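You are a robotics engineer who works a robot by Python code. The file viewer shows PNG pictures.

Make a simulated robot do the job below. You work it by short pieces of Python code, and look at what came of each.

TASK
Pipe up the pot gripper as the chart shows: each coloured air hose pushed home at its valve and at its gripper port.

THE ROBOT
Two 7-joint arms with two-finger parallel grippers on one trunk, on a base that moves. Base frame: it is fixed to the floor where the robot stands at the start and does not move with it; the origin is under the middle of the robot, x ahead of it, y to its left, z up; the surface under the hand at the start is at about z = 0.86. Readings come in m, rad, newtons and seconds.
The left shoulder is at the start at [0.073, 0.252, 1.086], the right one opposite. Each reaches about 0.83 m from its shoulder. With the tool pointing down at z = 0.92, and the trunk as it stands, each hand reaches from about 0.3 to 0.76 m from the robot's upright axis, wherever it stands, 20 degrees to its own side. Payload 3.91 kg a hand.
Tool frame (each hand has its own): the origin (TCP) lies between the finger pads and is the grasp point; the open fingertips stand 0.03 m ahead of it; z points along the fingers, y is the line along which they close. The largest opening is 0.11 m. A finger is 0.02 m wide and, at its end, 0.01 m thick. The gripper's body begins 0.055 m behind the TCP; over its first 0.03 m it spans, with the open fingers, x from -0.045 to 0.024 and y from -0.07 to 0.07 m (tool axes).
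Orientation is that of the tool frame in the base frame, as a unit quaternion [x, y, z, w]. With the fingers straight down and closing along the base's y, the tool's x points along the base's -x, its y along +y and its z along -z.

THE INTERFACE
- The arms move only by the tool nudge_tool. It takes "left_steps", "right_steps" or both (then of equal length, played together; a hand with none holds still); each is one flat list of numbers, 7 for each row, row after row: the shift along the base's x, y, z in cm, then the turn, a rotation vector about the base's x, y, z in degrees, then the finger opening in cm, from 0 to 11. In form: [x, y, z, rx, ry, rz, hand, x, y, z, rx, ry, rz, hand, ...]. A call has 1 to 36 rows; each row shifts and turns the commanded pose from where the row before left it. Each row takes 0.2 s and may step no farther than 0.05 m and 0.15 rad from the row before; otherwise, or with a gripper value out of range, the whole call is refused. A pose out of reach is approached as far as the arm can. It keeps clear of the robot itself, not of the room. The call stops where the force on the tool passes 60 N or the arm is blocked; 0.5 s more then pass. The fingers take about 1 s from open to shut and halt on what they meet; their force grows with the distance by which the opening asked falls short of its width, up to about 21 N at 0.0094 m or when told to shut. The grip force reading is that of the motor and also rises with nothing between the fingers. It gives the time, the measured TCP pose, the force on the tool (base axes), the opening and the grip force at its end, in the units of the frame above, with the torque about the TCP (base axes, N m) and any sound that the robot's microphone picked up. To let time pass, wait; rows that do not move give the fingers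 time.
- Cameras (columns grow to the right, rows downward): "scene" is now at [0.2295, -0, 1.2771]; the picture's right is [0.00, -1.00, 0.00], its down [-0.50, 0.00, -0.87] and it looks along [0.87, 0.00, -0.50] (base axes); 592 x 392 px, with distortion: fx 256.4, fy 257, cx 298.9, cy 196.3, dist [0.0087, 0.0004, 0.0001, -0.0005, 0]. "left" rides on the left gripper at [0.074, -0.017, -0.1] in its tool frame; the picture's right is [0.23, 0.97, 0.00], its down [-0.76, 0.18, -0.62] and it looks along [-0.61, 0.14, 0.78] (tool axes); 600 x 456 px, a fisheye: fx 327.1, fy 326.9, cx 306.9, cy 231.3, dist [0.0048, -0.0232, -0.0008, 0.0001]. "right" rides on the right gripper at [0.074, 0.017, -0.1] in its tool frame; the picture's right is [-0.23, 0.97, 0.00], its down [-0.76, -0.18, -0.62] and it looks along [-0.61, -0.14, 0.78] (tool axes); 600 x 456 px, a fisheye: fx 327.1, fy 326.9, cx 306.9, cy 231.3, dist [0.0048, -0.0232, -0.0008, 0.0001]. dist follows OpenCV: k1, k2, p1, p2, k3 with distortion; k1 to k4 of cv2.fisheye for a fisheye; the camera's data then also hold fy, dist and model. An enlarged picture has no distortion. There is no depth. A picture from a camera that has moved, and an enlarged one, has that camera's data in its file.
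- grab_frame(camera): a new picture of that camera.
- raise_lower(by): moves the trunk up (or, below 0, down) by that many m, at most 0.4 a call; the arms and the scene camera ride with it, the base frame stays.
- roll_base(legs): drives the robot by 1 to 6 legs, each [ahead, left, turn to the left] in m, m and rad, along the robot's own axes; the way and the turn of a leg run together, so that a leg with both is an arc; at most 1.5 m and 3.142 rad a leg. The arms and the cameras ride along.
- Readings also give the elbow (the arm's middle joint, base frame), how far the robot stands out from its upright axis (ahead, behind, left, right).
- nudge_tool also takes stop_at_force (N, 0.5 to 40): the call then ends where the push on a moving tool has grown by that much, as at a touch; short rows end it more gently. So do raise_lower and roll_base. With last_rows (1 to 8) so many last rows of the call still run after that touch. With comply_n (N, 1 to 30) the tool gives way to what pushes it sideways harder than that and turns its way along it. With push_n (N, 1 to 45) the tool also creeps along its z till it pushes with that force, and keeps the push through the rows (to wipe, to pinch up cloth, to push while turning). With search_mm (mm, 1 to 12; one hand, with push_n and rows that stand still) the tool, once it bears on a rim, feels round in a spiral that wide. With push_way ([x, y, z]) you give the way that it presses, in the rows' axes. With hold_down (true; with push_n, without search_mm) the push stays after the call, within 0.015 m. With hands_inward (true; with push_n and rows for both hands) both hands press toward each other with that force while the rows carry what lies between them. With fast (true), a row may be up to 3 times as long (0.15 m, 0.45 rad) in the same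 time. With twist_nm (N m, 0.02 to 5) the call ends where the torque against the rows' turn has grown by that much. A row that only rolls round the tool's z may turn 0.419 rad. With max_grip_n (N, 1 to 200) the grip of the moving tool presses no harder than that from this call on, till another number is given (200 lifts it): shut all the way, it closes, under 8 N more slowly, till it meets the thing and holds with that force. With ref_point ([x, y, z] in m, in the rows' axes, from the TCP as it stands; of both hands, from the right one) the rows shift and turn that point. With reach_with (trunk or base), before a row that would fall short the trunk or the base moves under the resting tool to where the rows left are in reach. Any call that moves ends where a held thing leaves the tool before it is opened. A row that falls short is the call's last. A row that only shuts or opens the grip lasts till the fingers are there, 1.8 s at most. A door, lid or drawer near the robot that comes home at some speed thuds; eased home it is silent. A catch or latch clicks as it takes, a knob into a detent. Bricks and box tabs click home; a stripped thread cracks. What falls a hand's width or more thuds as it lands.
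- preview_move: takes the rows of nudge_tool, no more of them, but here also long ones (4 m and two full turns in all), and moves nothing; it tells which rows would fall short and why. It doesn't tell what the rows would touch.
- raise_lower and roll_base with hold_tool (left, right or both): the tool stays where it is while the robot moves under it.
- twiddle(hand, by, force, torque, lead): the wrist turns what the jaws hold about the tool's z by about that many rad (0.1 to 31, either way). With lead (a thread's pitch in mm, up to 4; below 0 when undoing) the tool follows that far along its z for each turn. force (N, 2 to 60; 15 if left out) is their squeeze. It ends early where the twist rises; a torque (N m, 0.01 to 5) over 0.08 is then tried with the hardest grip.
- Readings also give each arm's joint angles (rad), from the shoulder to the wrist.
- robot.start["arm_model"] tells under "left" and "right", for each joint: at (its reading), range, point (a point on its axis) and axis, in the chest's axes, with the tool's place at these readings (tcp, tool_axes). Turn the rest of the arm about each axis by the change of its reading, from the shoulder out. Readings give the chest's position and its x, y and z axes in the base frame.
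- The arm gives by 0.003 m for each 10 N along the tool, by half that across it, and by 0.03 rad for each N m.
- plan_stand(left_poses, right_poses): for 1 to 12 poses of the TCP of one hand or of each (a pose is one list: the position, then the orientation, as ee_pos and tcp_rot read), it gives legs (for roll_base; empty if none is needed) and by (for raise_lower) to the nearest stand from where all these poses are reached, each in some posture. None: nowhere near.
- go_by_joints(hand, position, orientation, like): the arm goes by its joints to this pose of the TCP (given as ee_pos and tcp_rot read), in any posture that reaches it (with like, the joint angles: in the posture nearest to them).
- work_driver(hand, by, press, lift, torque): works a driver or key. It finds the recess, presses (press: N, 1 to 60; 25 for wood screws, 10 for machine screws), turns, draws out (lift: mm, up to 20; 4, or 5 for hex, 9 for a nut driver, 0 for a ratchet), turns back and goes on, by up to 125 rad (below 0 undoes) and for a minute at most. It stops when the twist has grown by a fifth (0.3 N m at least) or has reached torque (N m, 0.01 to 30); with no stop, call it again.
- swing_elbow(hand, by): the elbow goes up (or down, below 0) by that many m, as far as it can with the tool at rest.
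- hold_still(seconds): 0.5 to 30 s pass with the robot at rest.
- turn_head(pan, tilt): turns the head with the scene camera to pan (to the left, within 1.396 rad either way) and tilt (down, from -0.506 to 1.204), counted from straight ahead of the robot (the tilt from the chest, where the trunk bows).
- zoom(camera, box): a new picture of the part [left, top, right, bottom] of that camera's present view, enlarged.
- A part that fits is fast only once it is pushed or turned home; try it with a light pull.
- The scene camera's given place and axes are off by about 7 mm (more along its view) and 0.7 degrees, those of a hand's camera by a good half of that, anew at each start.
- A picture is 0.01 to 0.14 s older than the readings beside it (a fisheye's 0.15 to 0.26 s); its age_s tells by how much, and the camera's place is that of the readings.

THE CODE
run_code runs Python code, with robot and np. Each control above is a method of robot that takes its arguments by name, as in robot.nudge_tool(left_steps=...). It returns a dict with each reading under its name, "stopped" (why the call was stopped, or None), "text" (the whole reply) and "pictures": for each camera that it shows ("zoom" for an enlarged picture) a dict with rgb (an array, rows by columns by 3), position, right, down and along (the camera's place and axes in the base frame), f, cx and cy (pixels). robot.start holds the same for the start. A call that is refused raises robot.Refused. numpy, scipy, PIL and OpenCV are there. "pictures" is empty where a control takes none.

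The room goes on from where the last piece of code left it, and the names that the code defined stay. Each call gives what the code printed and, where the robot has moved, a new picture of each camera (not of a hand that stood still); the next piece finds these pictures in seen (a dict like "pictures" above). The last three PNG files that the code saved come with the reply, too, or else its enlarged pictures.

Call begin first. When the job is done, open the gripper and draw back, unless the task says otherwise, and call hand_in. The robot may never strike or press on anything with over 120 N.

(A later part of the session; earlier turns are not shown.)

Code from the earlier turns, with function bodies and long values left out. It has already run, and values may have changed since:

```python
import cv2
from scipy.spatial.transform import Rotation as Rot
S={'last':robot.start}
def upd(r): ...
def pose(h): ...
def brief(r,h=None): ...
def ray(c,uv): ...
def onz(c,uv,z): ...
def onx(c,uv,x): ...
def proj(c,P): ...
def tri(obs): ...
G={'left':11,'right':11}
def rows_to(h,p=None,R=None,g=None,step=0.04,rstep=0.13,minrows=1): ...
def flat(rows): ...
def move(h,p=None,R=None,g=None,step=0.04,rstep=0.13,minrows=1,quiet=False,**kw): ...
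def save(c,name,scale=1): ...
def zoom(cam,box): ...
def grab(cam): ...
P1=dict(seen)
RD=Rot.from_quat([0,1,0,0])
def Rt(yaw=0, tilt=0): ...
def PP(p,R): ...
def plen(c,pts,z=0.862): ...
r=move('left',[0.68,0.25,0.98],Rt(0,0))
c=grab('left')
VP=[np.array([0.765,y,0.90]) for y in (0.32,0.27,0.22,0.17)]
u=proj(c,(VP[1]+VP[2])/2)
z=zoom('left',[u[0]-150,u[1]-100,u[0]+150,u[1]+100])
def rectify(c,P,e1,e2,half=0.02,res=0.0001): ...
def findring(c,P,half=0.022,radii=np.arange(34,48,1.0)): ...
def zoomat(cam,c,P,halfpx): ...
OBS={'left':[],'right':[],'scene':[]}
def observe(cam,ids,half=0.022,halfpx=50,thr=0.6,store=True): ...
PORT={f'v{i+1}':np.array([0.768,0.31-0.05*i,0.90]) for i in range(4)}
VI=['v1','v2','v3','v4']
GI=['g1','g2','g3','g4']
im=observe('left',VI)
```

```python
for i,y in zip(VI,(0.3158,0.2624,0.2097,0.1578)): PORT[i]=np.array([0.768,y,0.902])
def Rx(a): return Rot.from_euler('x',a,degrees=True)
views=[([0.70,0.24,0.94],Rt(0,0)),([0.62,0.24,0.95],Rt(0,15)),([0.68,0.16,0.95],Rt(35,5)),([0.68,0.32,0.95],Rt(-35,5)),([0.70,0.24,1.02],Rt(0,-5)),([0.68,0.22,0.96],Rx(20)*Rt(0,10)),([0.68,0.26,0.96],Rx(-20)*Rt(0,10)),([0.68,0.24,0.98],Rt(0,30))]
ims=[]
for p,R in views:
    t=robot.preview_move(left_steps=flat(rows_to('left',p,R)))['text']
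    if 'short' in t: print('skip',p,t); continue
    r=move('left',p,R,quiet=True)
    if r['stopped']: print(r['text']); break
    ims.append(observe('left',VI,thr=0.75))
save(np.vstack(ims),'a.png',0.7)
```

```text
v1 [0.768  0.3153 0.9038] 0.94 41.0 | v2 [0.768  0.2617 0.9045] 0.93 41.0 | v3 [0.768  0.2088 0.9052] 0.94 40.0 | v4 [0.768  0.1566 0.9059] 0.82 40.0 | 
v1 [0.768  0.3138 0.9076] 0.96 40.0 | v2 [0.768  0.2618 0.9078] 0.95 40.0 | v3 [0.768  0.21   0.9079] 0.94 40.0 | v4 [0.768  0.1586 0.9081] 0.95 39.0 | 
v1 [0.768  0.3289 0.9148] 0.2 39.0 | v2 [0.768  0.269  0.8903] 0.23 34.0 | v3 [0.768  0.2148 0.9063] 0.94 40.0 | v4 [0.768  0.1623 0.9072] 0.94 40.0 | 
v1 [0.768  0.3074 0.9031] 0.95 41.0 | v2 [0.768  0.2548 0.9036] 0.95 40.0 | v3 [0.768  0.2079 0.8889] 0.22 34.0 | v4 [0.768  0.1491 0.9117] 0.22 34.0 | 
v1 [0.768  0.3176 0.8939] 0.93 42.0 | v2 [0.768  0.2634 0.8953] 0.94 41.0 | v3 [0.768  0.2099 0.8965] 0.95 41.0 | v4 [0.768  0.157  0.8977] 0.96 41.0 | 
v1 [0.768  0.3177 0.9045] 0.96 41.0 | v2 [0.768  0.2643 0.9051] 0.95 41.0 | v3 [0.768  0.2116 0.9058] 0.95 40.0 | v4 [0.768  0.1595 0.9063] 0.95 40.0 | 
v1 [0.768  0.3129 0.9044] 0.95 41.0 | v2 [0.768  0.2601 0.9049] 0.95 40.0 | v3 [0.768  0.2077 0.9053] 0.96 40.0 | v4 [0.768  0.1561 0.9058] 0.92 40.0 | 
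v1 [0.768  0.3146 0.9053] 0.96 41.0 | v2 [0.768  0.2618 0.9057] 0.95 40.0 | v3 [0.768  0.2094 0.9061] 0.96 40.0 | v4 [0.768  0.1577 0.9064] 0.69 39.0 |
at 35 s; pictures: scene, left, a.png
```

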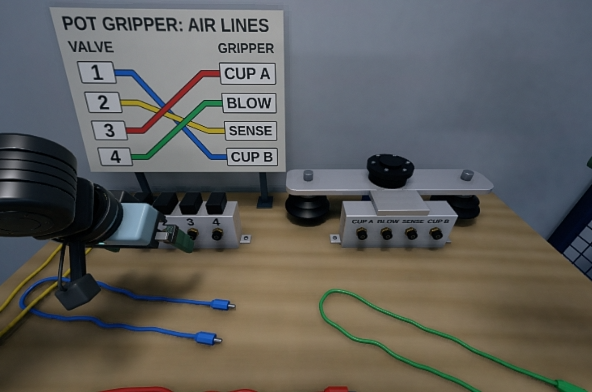

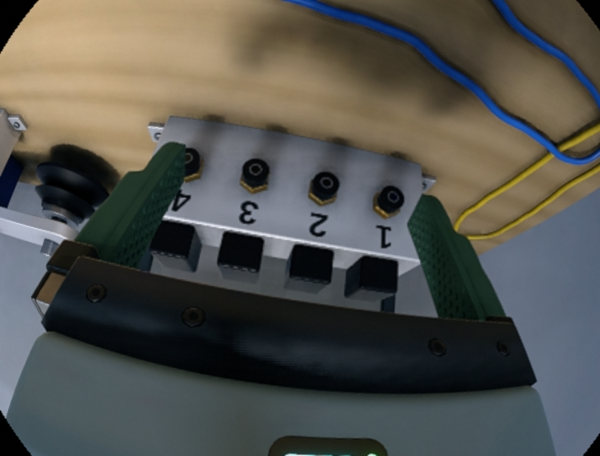

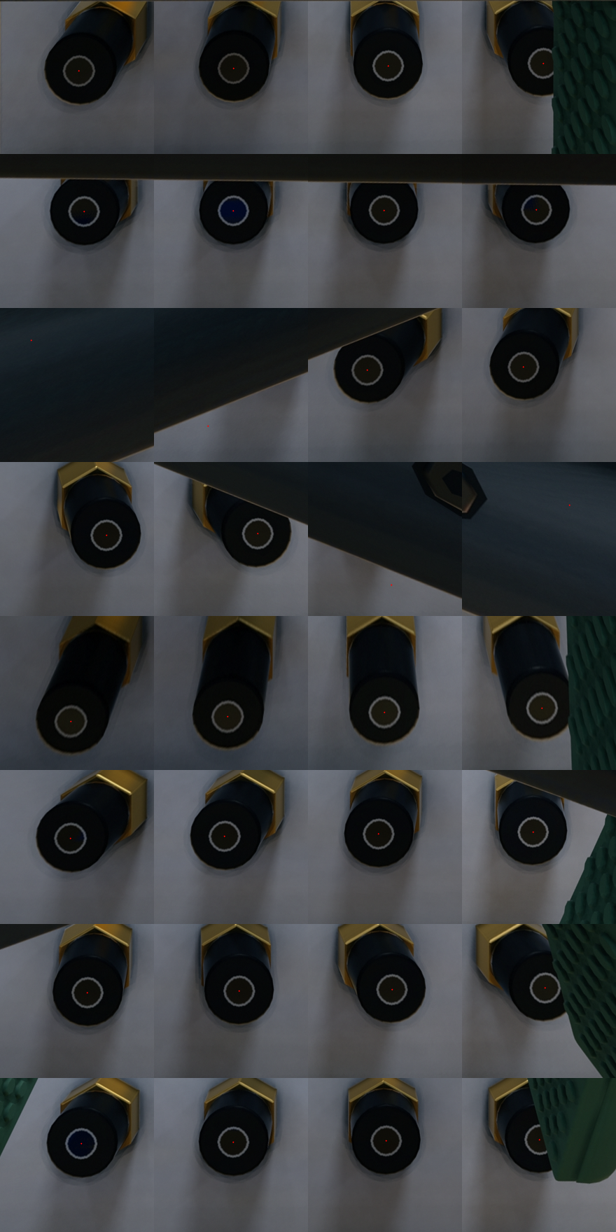

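```python
from scipy.optimize import least_squares
CAL={'left':np.zeros(6),'right':np.zeros(6),'scene':np.zeros(6)}
def ba(cams,ids):
    obs=[(cam,o) for cam in cams for o in OBS[cam] if o['id'] in ids]
    x0=np.concatenate([np.zeros(6*len(cams))]+[PORT[i] for i in ids])
    def res(x,prior=True):
        out=[]
        for cam,o in obs:
            k=cams.index(cam);d=x[6*k:6*k+6]
            P=x[6*len(cams)+3*ids.index(o['id']):][:3]
            pos=o['pos']+o['Rc']@d[:3]; Rc=o['Rc']@Rot.from_rotvec(d[3:]).as_matrix()
            q=Rc.T@(P-pos)
            out+=list((q[:2]/q[2]-o['n'])*q[2]/0.0003)
        if prior:
            for k in range(len(cams)):
                out+=list(x[6*k:6*k+3]/0.004)+list(x[6*k+3:6*k+6]/0.008)
        return np.array(out)
    s=least_squares(res,x0,loss='soft_l1')
    cov=np.linalg.inv(s.jac.T@s.jac); sd=np.sqrt(np.diag(cov))
    for k,cam in enumerate(cams):
        CAL[cam]=s.x[6*k:6*k+6]; print(cam,'dt mm',(CAL[cam][:3]*1e3).round(2),'dr deg',np.degrees(CAL[cam][3:]).round(2),'sd',(sd[6*k:6*k+3]*1e3).round(2),np.degrees(sd[6*k+3:6*k+6]).round(2))
    for j,i in enumerate(ids):
        PORT[i]=s.x[6*len(cams)+3*j:][:3].copy(); print(i,PORT[i].round(4),(sd[6*len(cams)+3*j:][:3]*1e3).round(2))
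    rr=res(s.x,False)*0.3
    print('rms mm',rr.std().round(3),'max',np.abs(rr).max().round(2))
    return rr.reshape(-1,2)
def fix(c,cam):
    d=CAL[cam]; Rc=np.stack([c['right'],c['down'],c['along']],1)
    c=dict(c); c['position']=c['position']+Rc@d[:3]
    R2=Rc@Rot.from_rotvec(d[3:]).as_matrix()
    c['right'],c['down'],c['along']=R2[:,0],R2[:,1],R2[:,2]
    return c
rr=ba(['left'],VI); print(rr.round(2).T)
```

```text
left dt mm [ 4.02 -0.29  3.49] dr deg [-0.17 -0.76 -0.39] sd [0.85 0.87 0.68] [0.18 0.19 0.18]
v1 [0.7592 0.3108 0.9108] [0.54 0.41 0.64]
v2 [0.76   0.2614 0.9111] [0.49 0.38 0.57]
v3 [0.7608 0.2119 0.9115] [0.67 0.39 0.56]
v4 [0.7618 0.1624 0.9117] [0.63 0.43 0.62]
rms mm 0.37 max 0.98
[[-0.85 -0.79 -0.91 -0.98  0.41  0.36  0.19  0.23 -0.05 -0.03  0.03  0.31
   0.52  0.35 -0.16 -0.14  0.2   0.1  -0.13 -0.12  0.15  0.14 -0.04 -0.
  -0.67 -0.57 -0.56 -0.52  0.58  0.51  0.48]
 [ 0.45  0.3   0.23  0.15 -0.09 -0.16 -0.2  -0.23 -0.5  -0.43 -0.21 -0.12
  -0.09 -0.1   0.15  0.15  0.44  0.39  0.44  0.57 -0.06 -0.1  -0.16 -0.12
  -0.03  0.    0.12  0.14 -0.31 -0.15  0.07]]
at 35 s; pictures: none, as the robot has not moved
```

```python
r=move('left',[0.60,0.26,1.02],Rt(0,0))
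for k,i in enumerate(GI): PORT[i]=np.array([0.762,-0.125-0.05*k,0.909])
views=[([0.66,-0.20,1.0],Rt(0,0)),([0.70,-0.20,0.95],Rt(0,0)),([0.62,-0.20,0.96],Rt(0,18)),([0.69,-0.26,0.96],Rt(30,10)),([0.69,-0.14,0.96],Rt(-30,10)),([0.70,-0.20,1.03],Rt(0,-5)),([0.68,-0.22,0.96],Rx(20)*Rt(0,10)),([0.68,-0.18,0.96],Rx(-20)*Rt(0,10)),([0.68,-0.20,0.98],Rt(0,30)),([0.68,-0.20,0.97],Rt(0,5))]
ims=[]
for p,R in views:
    t=robot.preview_move(right_steps=flat(rows_to('right',p,R)))['text']
    if 'short' in t: print('skip',p,t); continue
    r=move('right',p,R,quiet=True)
    if r['stopped']: print(r['text']); break
    ims.append(observe('right',GI,thr=0.78,half=0.026,halfpx=60))
save(np.vstack(ims),'a.png',0.5)
rr=ba(['right'],GI); print(rr.round(2).T)
```

```text
left pos [0.599, 0.2611, 1.0216] q [0.003, 1.0, -0.002, -0.001] F [-0.2, -0.2, -0.7] T [-0.05, 0.01, 0.0] w 0.1098 g 0.0
t 36.5 stopped None {}
g1 [ 0.762  -0.1322  0.9184] 0.97 37.0 | g2 [ 0.762  -0.1804  0.9196] 0.97 37.0 | g3 [ 0.762  -0.2281  0.9207] 0.96 37.0 | g4 [ 0.762  -0.2752  0.9219] 0.97 36.0 | 
g1 [ 0.762  -0.1327  0.9197] 0.96 37.0 | g2 [ 0.762  -0.1804  0.9209] 0.95 36.0 | g3 [ 0.762  -0.2275  0.9219] 0.95 36.0 | g4 [ 0.762  -0.2737  0.923 ] 0.95 36.0 | 
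g1 [ 0.762  -0.1309  0.916 ] 0.97 37.0 | g2 [ 0.762  -0.1796  0.9165] 0.97 37.0 | g3 [ 0.762  -0.2278  0.917 ] 0.97 37.0 | g4 [ 0.762  -0.2756  0.9175] 0.97 37.0 | 
g1 [ 0.762  -0.1357  0.9182] 0.96 37.0 | g2 [ 0.762  -0.1842  0.9192] 0.95 37.0 | g3 [ 0.762  -0.2322  0.9202] 0.95 36.0 | g4 [ 0.762  -0.2796  0.921 ] 0.96 36.0 | 
g1 [ 0.762  -0.1289  0.9162] 0.95 37.0 | g2 [ 0.762  -0.1769  0.9171] 0.97 37.0 | g3 [ 0.762  -0.2242  0.918 ] 0.97 36.0 | g4 [ 0.762  -0.2708  0.9188] 0.97 36.0 | 
g1 [ 0.762  -0.1305  0.9236] 0.95 37.0 | g2 [ 0.762  -0.178   0.9255] 0.97 36.0 | g3 [ 0.762  -0.2248  0.9265] 0.36 38.0 | g4 [ 0.762  -0.2838  0.9265] 0.24 42.0 | 
g1 [ 0.762  -0.1326  0.9166] 0.95 38.0 | g2 [ 0.762  -0.1815  0.9175] 0.96 37.0 | g3 [ 0.762  -0.2298  0.9185] 0.96 37.0 | g4 [ 0.762  -0.2775  0.9194] 0.95 37.0 | 
g1 [ 0.762  -0.1282  0.9186] 0.96 37.0 | g2 [ 0.762  -0.1761  0.9194] 0.95 37.0 | g3 [ 0.762  -0.2235  0.9202] 0.96 36.0 | g4 [ 0.762  -0.2702  0.9211] 0.97 36.0 | 
g1 [ 0.762  -0.131   0.9165] 0.83 37.0 | g2 [ 0.762  -0.1798  0.9172] 0.96 37.0 | g3 [ 0.762  -0.2281  0.918 ] 0.97 37.0 | g4 [ 0.762  -0.276   0.9187] 0.97 37.0 | 
g1 [ 0.762  -0.1326  0.9189] 0.96 37.0 | g2 [ 0.762  -0.1807  0.92  ] 0.96 37.0 | g3 [ 0.762  -0.2282  0.9211] 0.96 36.0 | g4 [ 0.762  -0.2751  0.922 ] 0.97 36.0 | 
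right dt mm [ 4.76 -6.2  -0.1 ] dr deg [-0.82 -0.37 -0.16] sd [0.78 0.9  0.68] [0.17 0.17 0.15]
g1 [ 0.7664 -0.1261  0.911 ] [0.4  0.5  0.73]
g2 [ 0.7676 -0.176   0.9114] [0.38 0.44 0.69]
g3 [ 0.7685 -0.226   0.912 ] [0.39 0.43 0.7 ]
g4 [ 0.7696 -0.276   0.9124] [0.46 0.47 0.72]
rms mm 0.554 max 1.62
[[ 0.9   0.71  0.46  0.24  0.12  0.19  0.26  0.19  0.03 -0.03 -0.31 -0.51
  -0.05 -0.05  0.   -0.04  0.06  0.14  0.05  0.1  -1.56 -1.62 -0.99 -0.77
  -0.61 -0.33 -1.15 -1.08 -1.16 -1.25  0.16  0.13  0.03  0.16  0.68  0.65
   0.52  0.46]
 [ 0.28  0.28  0.27  0.21 -0.16 -0.3  -0.36 -0.47 -0.42 -0.28 -0.11  0.01
   0.62  0.88  1.09  1.45  0.55  0.45  0.37  0.32 -0.12 -0.17  0.11  0.14
   0.05 -0.02  0.04 -0.07 -0.22 -0.49 -0.18 -0.03  0.03  0.09 -0.36 -0.42
  -0.53 -0.49]]
at 56 s; pictures: scene, right, left, a.png
```

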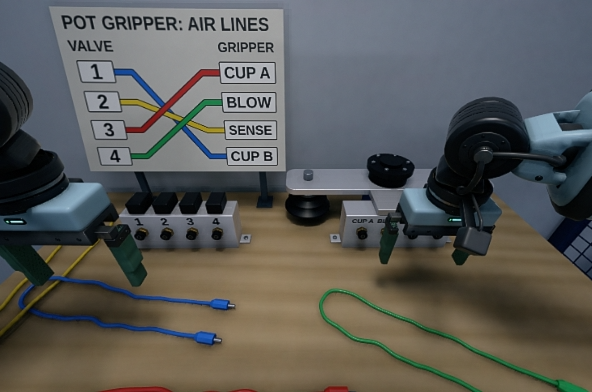

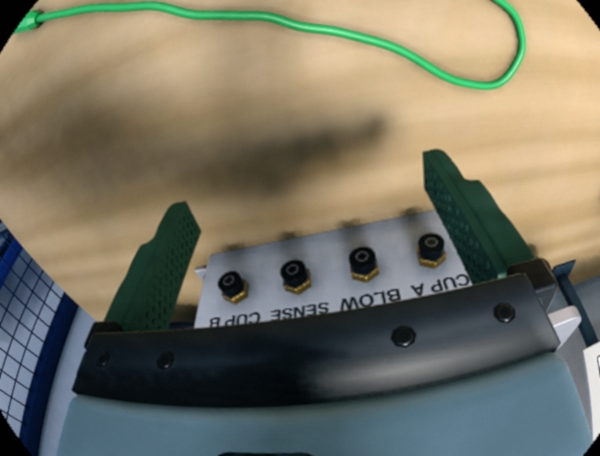

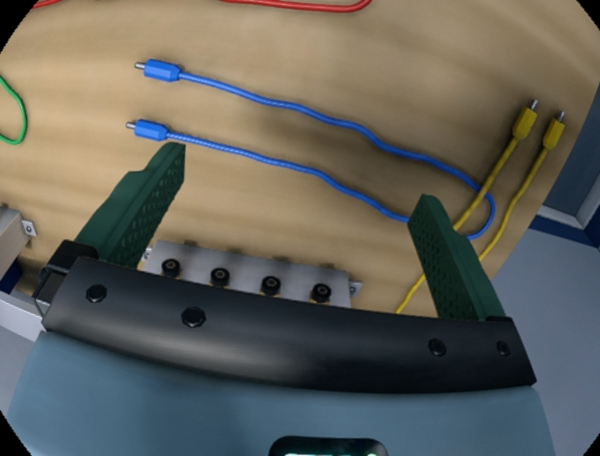

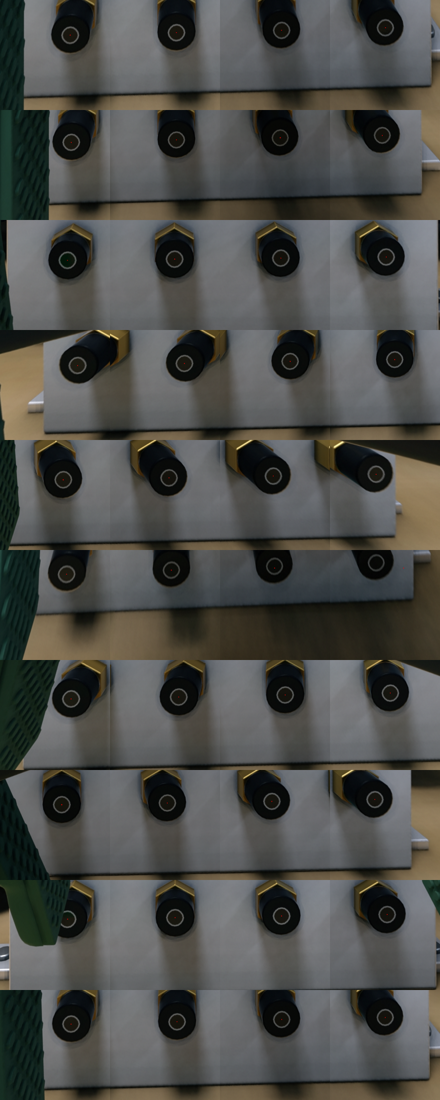

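```python
r=move('right',[0.60,-0.30,1.06],Rt(0,0))
r=move('left',[0.645,0.134,0.96],Rt(-90,0),g=4.0)
upd(robot.hold_still(seconds=0.5))
def topview(cam,P,yaw,half=0.04,halfpx=100,res=0.0001,grid=True):
    c=fix(grab(cam),cam)
    z=fix(zoomat(cam,c,P,halfpx),cam)
    a=np.radians(yaw); f=np.array([np.cos(a),np.sin(a),0]); l=np.array([-np.sin(a),np.cos(a),0])
    im=rectify(z,P,-l,-f,half,res)
    if grid:
        n=im.shape[0]; m=n//2; k=int(round(0.01/res))
        for j in range(-(m//k),m//k+1):
            for i in range(-(m//k),m//k+1):
                cv2.drawMarker(im,(m+i*k,m+j*k),(255,255,255) if (i or j) else (255,0,255),cv2.MARKER_CROSS,7,1)
    return im,z
im,z1=topview('left',[0.645,0.134,0.873],-90); save(im,'a.png'); save(z1,'b.png')
```

```text
right pos [0.6021, -0.2989, 1.0588] q [-0.001, 1.0, 0.0, 0.003] F [-0.1, 0.7, -0.2] T [-0.01, 0.03, 0.01] w 0.1102 g 0.0
t 57.3 stopped None {}
left pos [0.6434, 0.1328, 0.9592] q [0.705, 0.709, 0.0, 0.003] F [-0.2, 0.8, 0.0] T [0.02, -0.01, -0.02] w 0.0403 g 0.1
t 60.4 stopped None {}
at 61 s; pictures: scene, right, left, a.png, b.png
```

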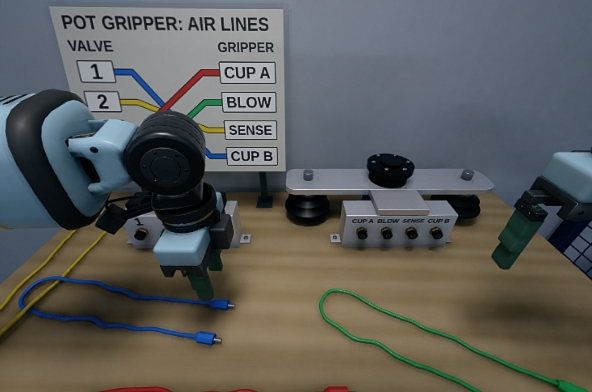

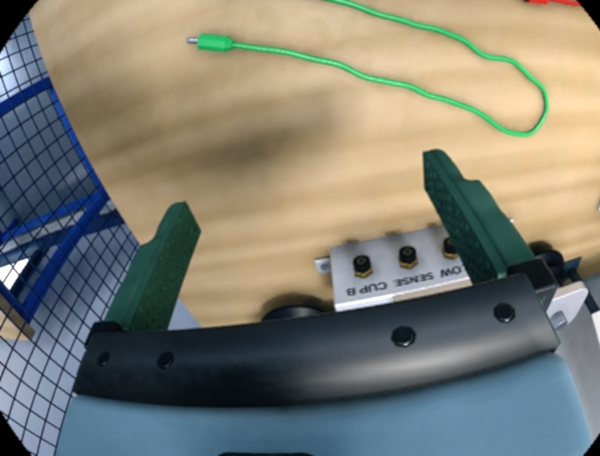

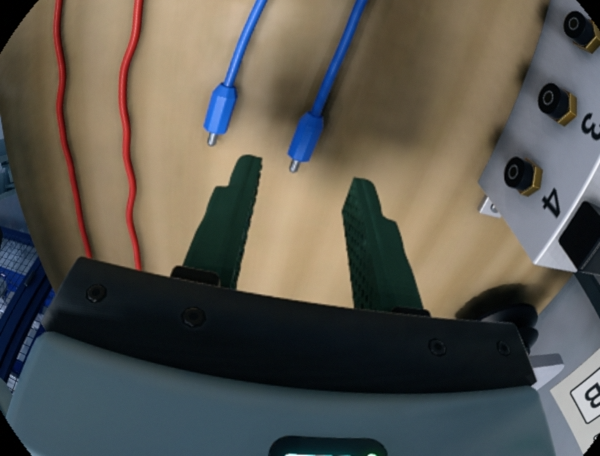

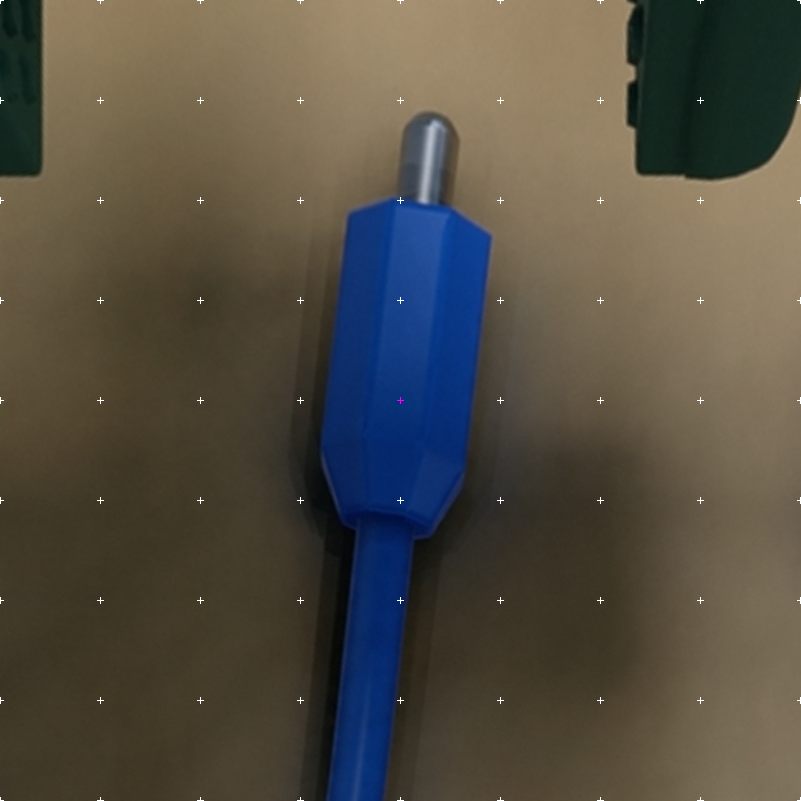

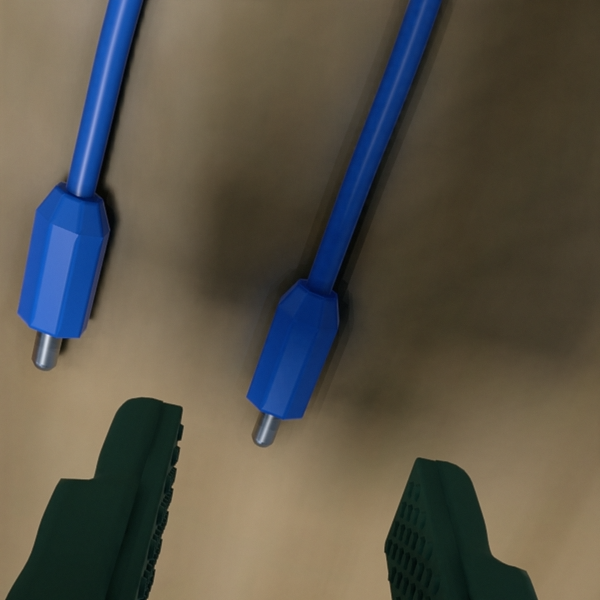

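```python
r=move('left',[0.645,0.08,0.91],Rt(-90,0))
r=move('left',[0.645,0.08,0.885],step=0.002,stop_at_force=3)
print(r['text'])
r=upd(robot.hold_still(seconds=0.5)); brief(r,'left')
p,R=pose('left')
r=move('left',p+[0,0,0.05])
r=move('left',[0.643,0.19,0.94],Rt(-90,0))
upd(robot.hold_still(seconds=0.5))
im,z2=topview('left',[0.645,0.134,0.873],-90); save(im,'a.png')
```

```text
left pos [0.6449, 0.0803, 0.908] q [0.708, 0.706, -0.001, 0.0] F [0.2, -0.6, -0.3] T [0.01, -0.01, -0.01] w 0.0403 g 0.0
t 61.8 stopped None {}
left pos [0.6451, 0.0816, 0.8912] q [0.708, 0.706, -0.002, 0.001] F [0.8, 0.7, 0.4] T [0.0, 0.01, -0.01] w 0.0403 g 0.1
t 64.9 stopped stopped in row 12 (left hand): the force on the tool changed by as much as was asked; the commanded pose now lies on the row's line, as far along as the tool got {}
time_s: 64.9
left_ee_pos: [0.6451, 0.0816, 0.8912]
left_tcp_rot: [0.708, 0.706, -0.002, 0.001]
left_wrist_force: [0.8, 0.7, 0.4]
left_ft_torque: [0.0, 0.01, -0.01]
left_grip_width: 0.0403
left_finger_force: 0.1
left_joint angles: [2.239, 0.456, -1.737, 1.843, 1.655, -1.433, -0.204]
left_elbow: [0.5538, 0.3731, 1.118]
right_ee_pos: [0.6029, -0.2994, 1.0591]
right_tcp_rot: [-0.001, 1.0, 0.0, -0.001]
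right_wrist_force: [-0.3, 0.0, 0.5]
right_ft_torque: [-0.04, -0.01, -0.04]
right_grip_width: 0.1102
right_finger_force: 0.2
right_joint angles: [2.674, 1.068, -1.728, 2.005, -1.18, 1.763, -2.185]
right_elbow: [0.4085, -0.5279, 1.1791]
left joints allow a turn about the tool's z of: [2.793, -3.142]
trunk travel left (down, up): [-0.348, 0.167]
robot x, y, heading: [0.1732, 0.0019, 0.006]
stands out: [0.529, 0.307, 0.435, 0.6]
chest position: [0.229, 0.0002, 1.0936]
chest axes: [[0.8581, 0.0026, -0.5134], [-0.003, 1.0, 0.0], [0.5134, 0.0016, 0.8582]]
head pan, tilt: [0.0, 0.621]
stopped in row 12 (left hand): the force on the tool changed by as much as was asked; the commanded pose now lies on the row's line, as far along as the tool got
left pos [0.6452, 0.0817, 0.8912] q [0.708, 0.706, -0.002, 0.001] F [-0.5, -0.9, 0.8] T [-0.02, 0.0, 0.01] w 0.0403 g 0.1
t 65.5 stopped None {}
left pos [0.6469, 0.0809, 0.9391] q [0.708, 0.706, -0.002, 0.001] F [1.1, 0.5, 0.1] T [-0.02, -0.03, -0.02] w 0.0403 g 0.1
t 66.3 stopped None {}
left pos [0.6415, 0.1899, 0.9426] q [0.709, 0.705, 0.0, -0.001] F [0.3, -0.1, -0.4] T [-0.01, 0.02, 0.02] w 0.0403 g 0.0
t 67.4 stopped None {}
at 68 s; pictures: scene, left, a.png
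```

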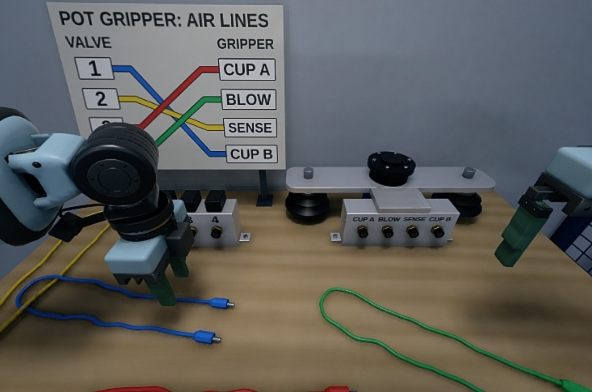

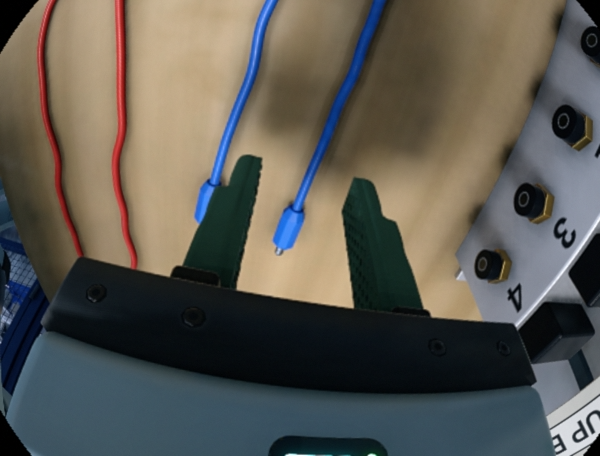

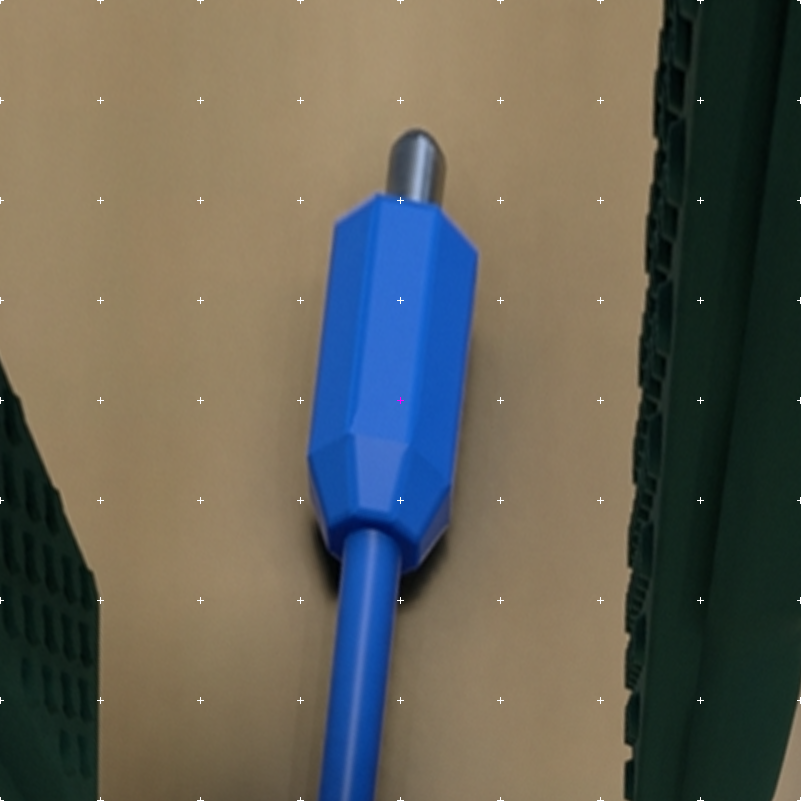

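```python
def tvpt(P,yaw,uv,half=0.04,res=0.0001):
    a=np.radians(yaw); f=np.array([np.cos(a),np.sin(a),0]); l=np.array([-np.sin(a),np.cos(a),0])
    m=int(2*half/res+1)//2
    return np.array(P)-l*(uv[0]-m)*res-f*(uv[1]-m)*res
Pc=[0.645,0.134,0.873]
for n,a,b in [('FL',(393,200),(380,193)),('FR',(452,208),(441,205)),('RL',(367,437),(350,432)),('RR',(426,443),(409,440)),('tipc',(431,141),(417,161)),('hose',(384,530),(371,553))]:
    print(n,tri([(z1,proj(z1,tvpt(Pc,-90,a))),(z2,proj(z2,tvpt(Pc,-90,b)))]))
```

```text
FL (array([0.64620906, 0.11481119, 0.87466902]), [0.0006295156378829356, 0.0006295156378829747])
FR (array([0.64032534, 0.11511729, 0.87368475]), [0.0005381478675573528, 0.0005381478675573101])
RL (array([0.64902919, 0.13814535, 0.87423848]), [0.0008281230766136163, 0.0008281230766140461])
RR (array([0.64320895, 0.13856207, 0.87374635]), [0.0008352863841048776, 0.0008352863841051747])
tipc (array([0.6430035 , 0.10522575, 0.86763839]), [0.0007165433090816716, 0.0007165433090818154])
hose (array([0.64791303, 0.14488785, 0.86645701]), [0.000678231531462213, 0.0006782315314622228])
at 68 s; pictures: none, as the robot has not moved
```

```python
def settle(h,p,R,tol=0.0006,rtol=0.006,n=3,quiet=False):
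    for k in range(n):
        upd(robot.hold_still(seconds=0.5))
        p0,R0=pose(h)
        e=np.linalg.norm(np.array(p)-p0); er=np.linalg.norm((R*R0.inv()).as_rotvec())
        if e<tol and er<rtol: break
        if e>0.02: print('far',e); break
        r=move(h,p,R,quiet=True,minrows=2)
        if r['stopped']: print(r['stopped']); break
    else: upd(robot.hold_still(seconds=0.5))
    p0,R0=pose(h)
    if not quiet: print('settled',h,p0,'err mm',((p0-p)*1e3).round(1),'deg',np.degrees((R0*R.inv()).as_rotvec()).round(2),'F',S['last'][h+'_wrist_force'])
def plug_model():
    # plug frame: origin centre of front face, x toward tip, z up
    R8=0.007/np.cos(np.pi/8); an=np.pi/8+np.arange(8)*np.pi/4
    ring=lambda x,R:np.stack([np.full(8,x),R*np.cos(an),R*np.sin(an)],1)
    return ring(0,R8),ring(-0.024,R8),ring(-0.030,R8*0.62)
def overlay(im,z,P,yaw,F,Rp,half=0.04,res=0.0001,col=(255,255,0)):
    a=np.radians(yaw); f=np.array([np.cos(a),np.sin(a),0]); l=np.array([-np.sin(a),np.cos(a),0]); m=im.shape[0]//2
    def px(X):
        X=np.array(F)+Rp.apply(X); o=z['position']; Y=o+(X-o)*(P[2]-o[2])/(X[2]-o[2])-np.array(P)
        return (int(round(m-Y@l/res)),int(round(m-Y@f/res)))
    A,B,C=plug_model()
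    for i in (0,1,2,3):
        cv2.line(im,px(A[i]),px(B[i]),col,1)
        if i<3: cv2.line(im,px(A[i]),px(A[i+1]),col,1); cv2.line(im,px(B[i]),px(B[i+1]),col,1)
    cv2.circle(im,px([0.009,0,0]),int(0.003/res),col,1)
    return im
def dirv(yaw): return np.array([np.cos(np.radians(yaw)),np.sin(np.radians(yaw)),0])
ZP=0.867; ZG=0.8925; BACK=0.014
F=np.array([0.644,0.115,ZP]); yaw=-96.8
gp=F-BACK*dirv(yaw); gp[2]=ZG
move('left',gp+[0,0,0.025],Rt(yaw),g=3.2)
settle('left',gp+[0,0,0.025],Rt(yaw))
Pc=F-0.012*dirv(yaw)
im,z=topview('left',Pc,yaw); overlay(im,z,Pc,yaw,F,Rot.from_euler('z',yaw,degrees=True)); save(im,'a.png')
```

```text
left pos [0.6432, 0.1294, 0.9147] q [0.746, 0.666, -0.001, 0.0] F [0.9, 0.2, -0.4] T [0.01, -0.03, 0.05] w 0.032 g 0.1
t 68.7 stopped None {}
settled left [0.6458 0.1298 0.9179] err mm [0.1 0.9 0.4] deg [-0.24  0.1   0.31] F [0.5, -0.4, 1.5]
at 73 s; pictures: scene, left, a.png
```

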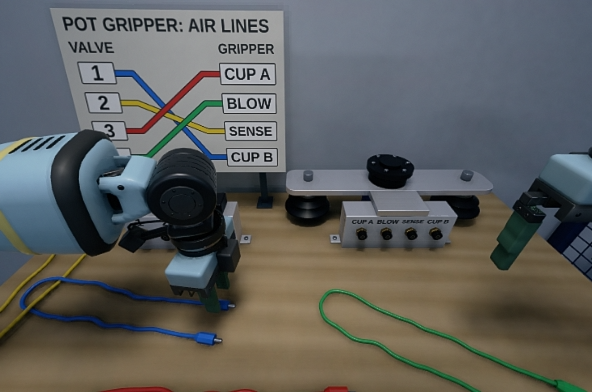

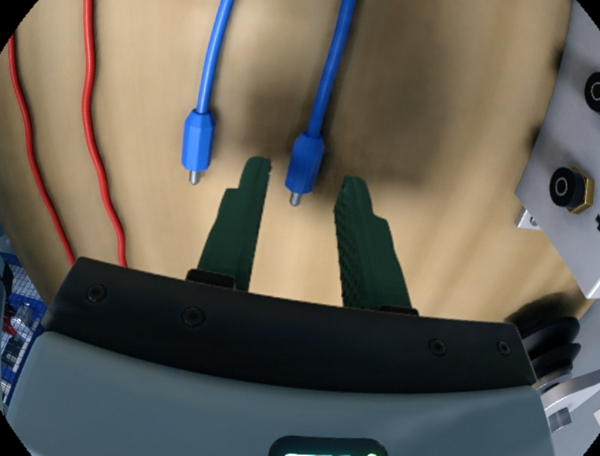

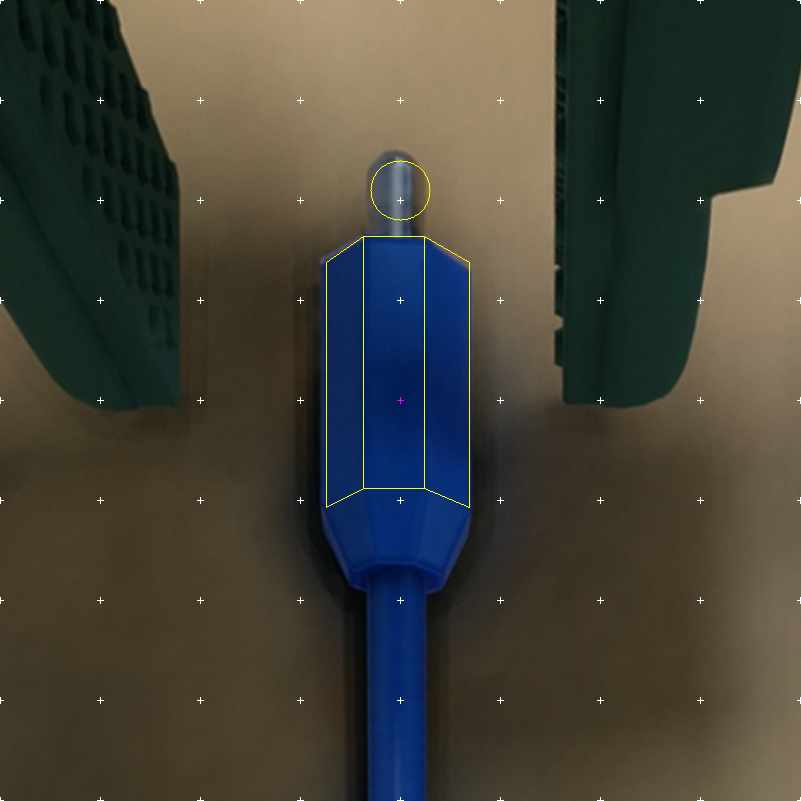

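```python
move('left',gp+[0,0,0.001],Rt(yaw),step=0.006,stop_at_force=6)
settle('left',gp,Rt(yaw),tol=0.0008,n=2)
def grip(h,g,n=4):
    G[h]=g
    r=upd(robot.nudge_tool(**{h+'_steps':flat([[0,0,0,0,0,0,g]]*n)})); brief(r,h); return r
grip('left',1.8,2)
grip('left',0)
upd(robot.hold_still(seconds=0.5))
im,z=topview('left',Pc,yaw); overlay(im,z,Pc,yaw,F,Rot.from_euler('z',yaw,degrees=True)); save(im,'a.png')
GR=pose('left')
```

```text
left pos [0.6449, 0.1288, 0.8937] q [0.749, 0.662, 0.001, -0.004] F [-0.1, 1.5, -0.6] T [0.01, 0.01, 0.01] w 0.032 g 0.1
t 74.1 stopped None {}
settled left [0.6457 0.128  0.8916] err mm [ 0.  -0.9 -0.9] deg [-0.16  0.01  0.31] F [0.0, 0.0, -0.4]
left pos [0.6457, 0.128, 0.8916] q [0.746, 0.666, -0.001, 0.001] F [-0.8, -0.2, 0.1] T [0.0, 0.01, 0.02] w 0.0178 g 0.0
t 77.5 stopped None {}
left pos [0.6457, 0.128, 0.8916] q [0.746, 0.666, -0.001, 0.001] F [0.0, -0.4, -0.3] T [-0.04, -0.01, 0.0] w 0.0139 g 21.2
t 78.7 stopped None {}
at 79 s; pictures: scene, left, a.png
```

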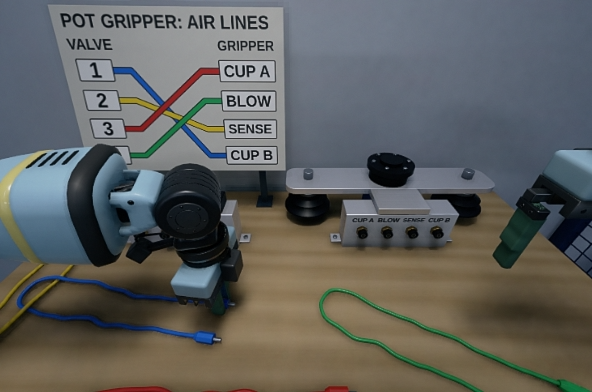

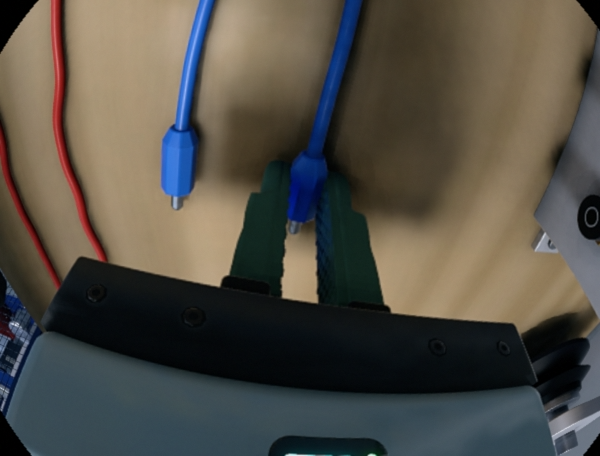

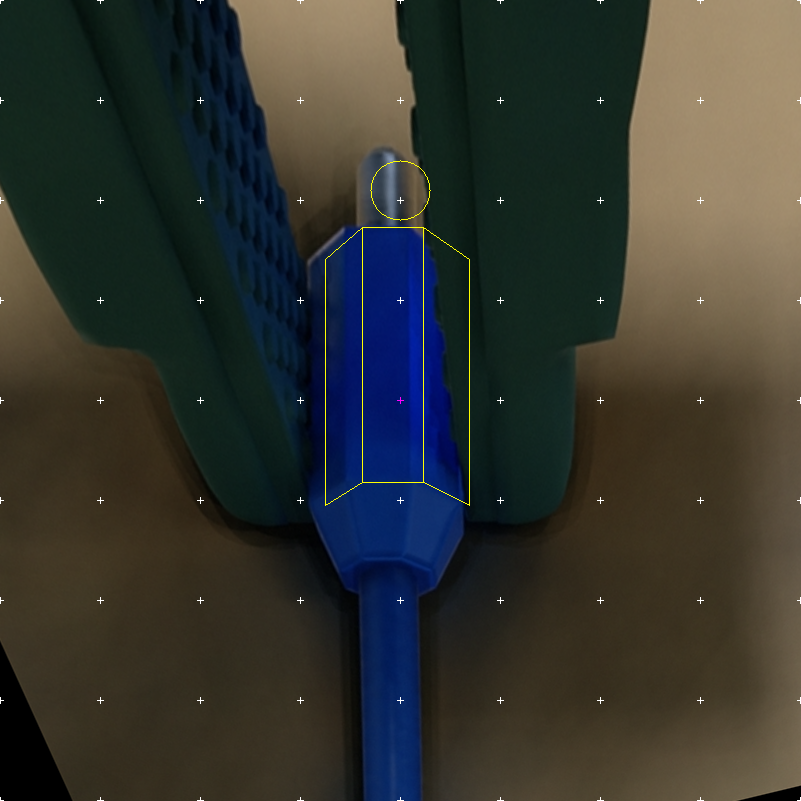

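```python
def lv(yaw): return dirv(yaw+90)
def set_inhand(h,Fw):
    p,R=pose(h); INH[h]=R.inv().apply(np.array(Fw)-p); print('plug face in tool',(INH[h]*1e3).round(1))
INH={}
set_inhand('left',F+0.0013*lv(yaw)+0.0002*dirv(yaw))
PY=1.0
def inhand_view(h,half=0.04):
    p,R=pose(h); Fw=p+R.apply(INH[h]); f=-R.apply([1,0,0]); yw=np.degrees(np.arctan2(f[1],f[0]))
    Pc=Fw+0.0*f
    im,z=topview(h,Pc,yw,half=half); overlay(im,z,Pc,yw,Fw,R*RD.inv(),half=half); return im,z
p,R=pose('left')
move('left',p+[0,0,0.06],step=0.015)
move('left',[0.67,0.24,0.955],Rt(-40),step=0.015,rstep=0.1)
move('left',[0.70,0.31,0.945],Rt(PY),step=0.015,rstep=0.1)
upd(robot.hold_still(seconds=0.5))
im,z=inhand_view('left'); save(im,'a.png')
```

```text
plug face in tool [-13.2   1.1  24.6]
left pos [0.645, 0.1287, 0.9508] q [0.746, 0.666, -0.001, 0.001] F [1.0, 0.4, -0.2] T [0.02, 0.0, 0.02] w 0.0139 g 21.3
t 80.6 stopped None {}
left pos [0.6718, 0.2402, 0.9558] q [0.342, 0.94, 0.0, -0.002] F [0.4, 0.4, 0.0] T [-0.03, -0.01, 0.03] w 0.0139 g 21.4
t 83.0 stopped None {}
left pos [0.698, 0.3111, 0.9441] q [-0.007, 1.0, -0.001, 0.004] F [-0.7, -0.2, -0.2] T [0.02, 0.03, -0.04] w 0.0139 g 20.7
t 85.1 stopped None {}
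at 86 s; pictures: scene, left, a.png
```

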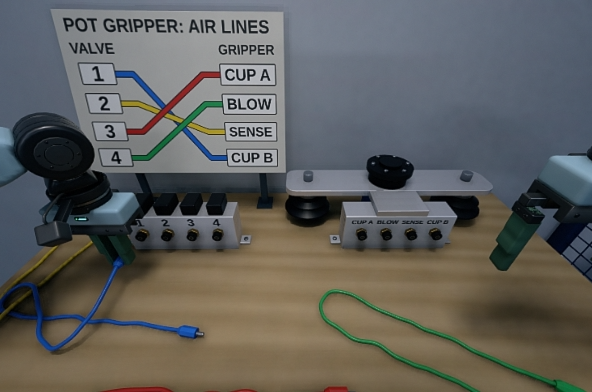

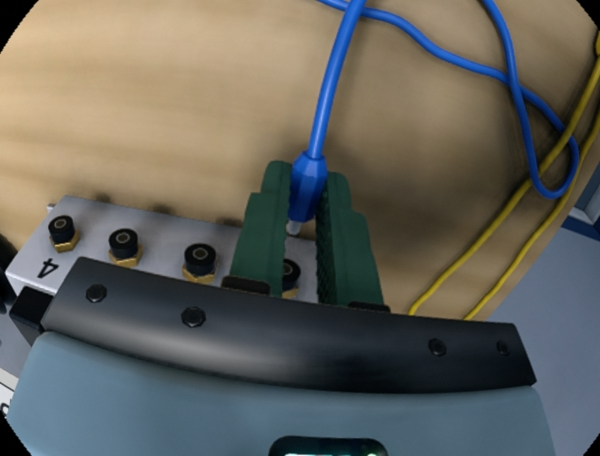

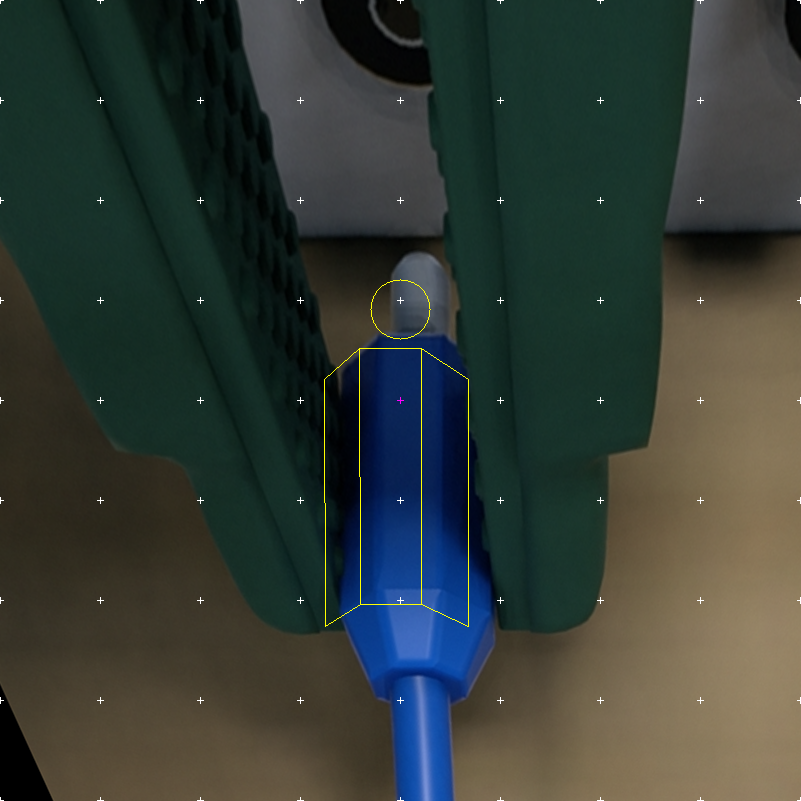

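```python
for k in range(5):
    r=upd(robot.hold_still(seconds=0.5)); p,R=pose('left')
    g=robot.grab_frame(camera='left'); c=g['pictures']['left']
    print(p,r['left_tcp_rot'],c['position'],c['along'],(R.inv().apply(c['position']-p)*1e3).round(1),R.inv().apply(c['along']).round(4),R.inv().apply(c['right']).round(4))
print(g.keys(), g['text'])
print(z['position'],fix(c,'left')['position'])
```

```text
[0.6977 0.3108 0.9442] [-0.006, 1.0, -0.001, 0.004] [0.624  0.2906 1.0443] [ 0.6125  0.15   -0.7761] [  73.1  -19.5 -100.6] [-0.608   0.1442  0.7807] [ 2.303e-01  9.731e-01 -5.000e-04]
[0.6977 0.3108 0.9442] [-0.006, 1.0, 0.0, 0.004] [0.624  0.2905 1.0443] [ 0.6126  0.15   -0.7761] [  73.1  -19.4 -100.7] [-0.6081  0.1427  0.781 ] [0.2302 0.9731 0.0014]
[0.6977 0.3108 0.9442] [-0.006, 1.0, -0.001, 0.004] [0.624  0.2905 1.0443] [ 0.6126  0.1499 -0.776 ] [  73.1  -19.6 -100.6] [-0.6081  0.1441  0.7806] [ 2.302e-01  9.731e-01 -5.000e-04]
[0.6977 0.3108 0.9442] [-0.006, 1.0, -0.001, 0.004] [0.624  0.2905 1.0443] [ 0.6126  0.15   -0.7761] [  73.1  -19.6 -100.6] [-0.6081  0.1442  0.7807] [ 2.302e-01  9.731e-01 -5.000e-04]
[0.6977 0.3108 0.9442] [-0.006, 1.0, -0.001, 0.004] [0.624  0.2906 1.0443] [ 0.6126  0.15   -0.7761] [  73.1  -19.5 -100.6] [-0.6081  0.1442  0.7807] [ 2.303e-01  9.731e-01 -5.000e-04]
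dict_keys(['stopped', 'text', 'taken', 'pictures']) taken
[0.62494448 0.29496679 1.04139402] [0.62494644 0.29496658 1.04139442]
at 88 s; pictures: scene
```

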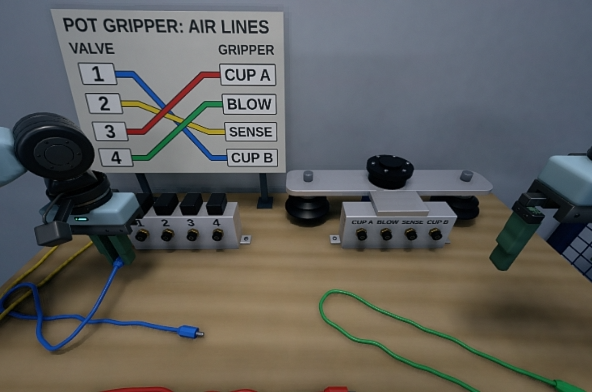

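```python
MOUNT={}
for h,sg in (('left',1),('right',-1)):
    al=np.array([-0.6075,0.1420*sg,0.7815]); rt=np.array([0.2283*sg,0.9736,0.0]); al/=np.linalg.norm(al); rt-=al*(rt@al); rt/=np.linalg.norm(rt); dn=np.cross(al,rt)
    MOUNT[h]=(np.array([0.074,-0.017*sg,-0.1]),np.stack([rt,dn,al],1))
def vpose(h,c=None):
    c=grab(h) if c is None else c
    Rc=np.stack([c['right'],c['down'],c['along']],1)
    R=Rot.from_matrix(Rc@MOUNT[h][1].T)
    return c['position']-R.apply(MOUNT[h][0]),R
def inhand_view(h,half=0.04,halfpx=100):
    p,R=vpose(h); Fw=p+R.apply(INH[h]); f=-R.apply([1,0,0]); yw=np.degrees(np.arctan2(f[1],f[0]))
    im,z=topview(h,Fw,yw,half=half,halfpx=halfpx); overlay(im,z,Fw,yw,Fw,R*RD.inv(),half=half); return im,z
def shift(h,d,rv=(0,0,0),n=None,step=0.01,quiet=False,**kw):
    d=np.array(d,float); rv=np.array(rv,float)
    if n is None: n=int(max(1,np.ceil(np.linalg.norm(d)/step),np.ceil(np.linalg.norm(rv)/6)))
    r=upd(robot.nudge_tool(**{h+'_steps':flat([list(d*100/n)+list(rv/n)+[G[h]]]*n)},**kw))
    if not quiet: brief(r,h)
    return r
# ports as two straight rows, 50 mm pitch
row=np.array([np.sin(np.radians(PY)),-np.cos(np.radians(PY)),0])
for ids in (VI,GI):
    m=np.mean([PORT[i] for i in ids],0); m[2]=0.911
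    for k,i in enumerate(ids): PORT[i]=m+row*0.05*(k-1.5)
print(PORT)
print(vpose('left')[0],vpose('left')[1].as_quat())
INH['left']=np.array([-0.0140,0.0010,0.025])
im,z=inhand_view('left'); save(im,'a.png')
```

```text
{'v1': array([0.75912896, 0.3116251 , 0.911     ]), 'v2': array([0.76000158, 0.26163272, 0.911     ]), 'v3': array([0.7608742 , 0.21164033, 0.911     ]), 'v4': array([0.76174682, 0.16164795, 0.911     ]), 'g1': array([ 0.76669986, -0.12604419,  0.911     ]), 'g2': array([ 0.76757248, -0.17603658,  0.911     ]), 'g3': array([ 0.7684451 , -0.22602896,  0.911     ]), 'g4': array([ 0.76931772, -0.27602135,  0.911     ])}
[0.69866446 0.30857453 0.94496655] [-7.14000470e-03  9.99963898e-01 -4.36321636e-04  4.58606781e-03]
at 88 s; pictures: a.png
```

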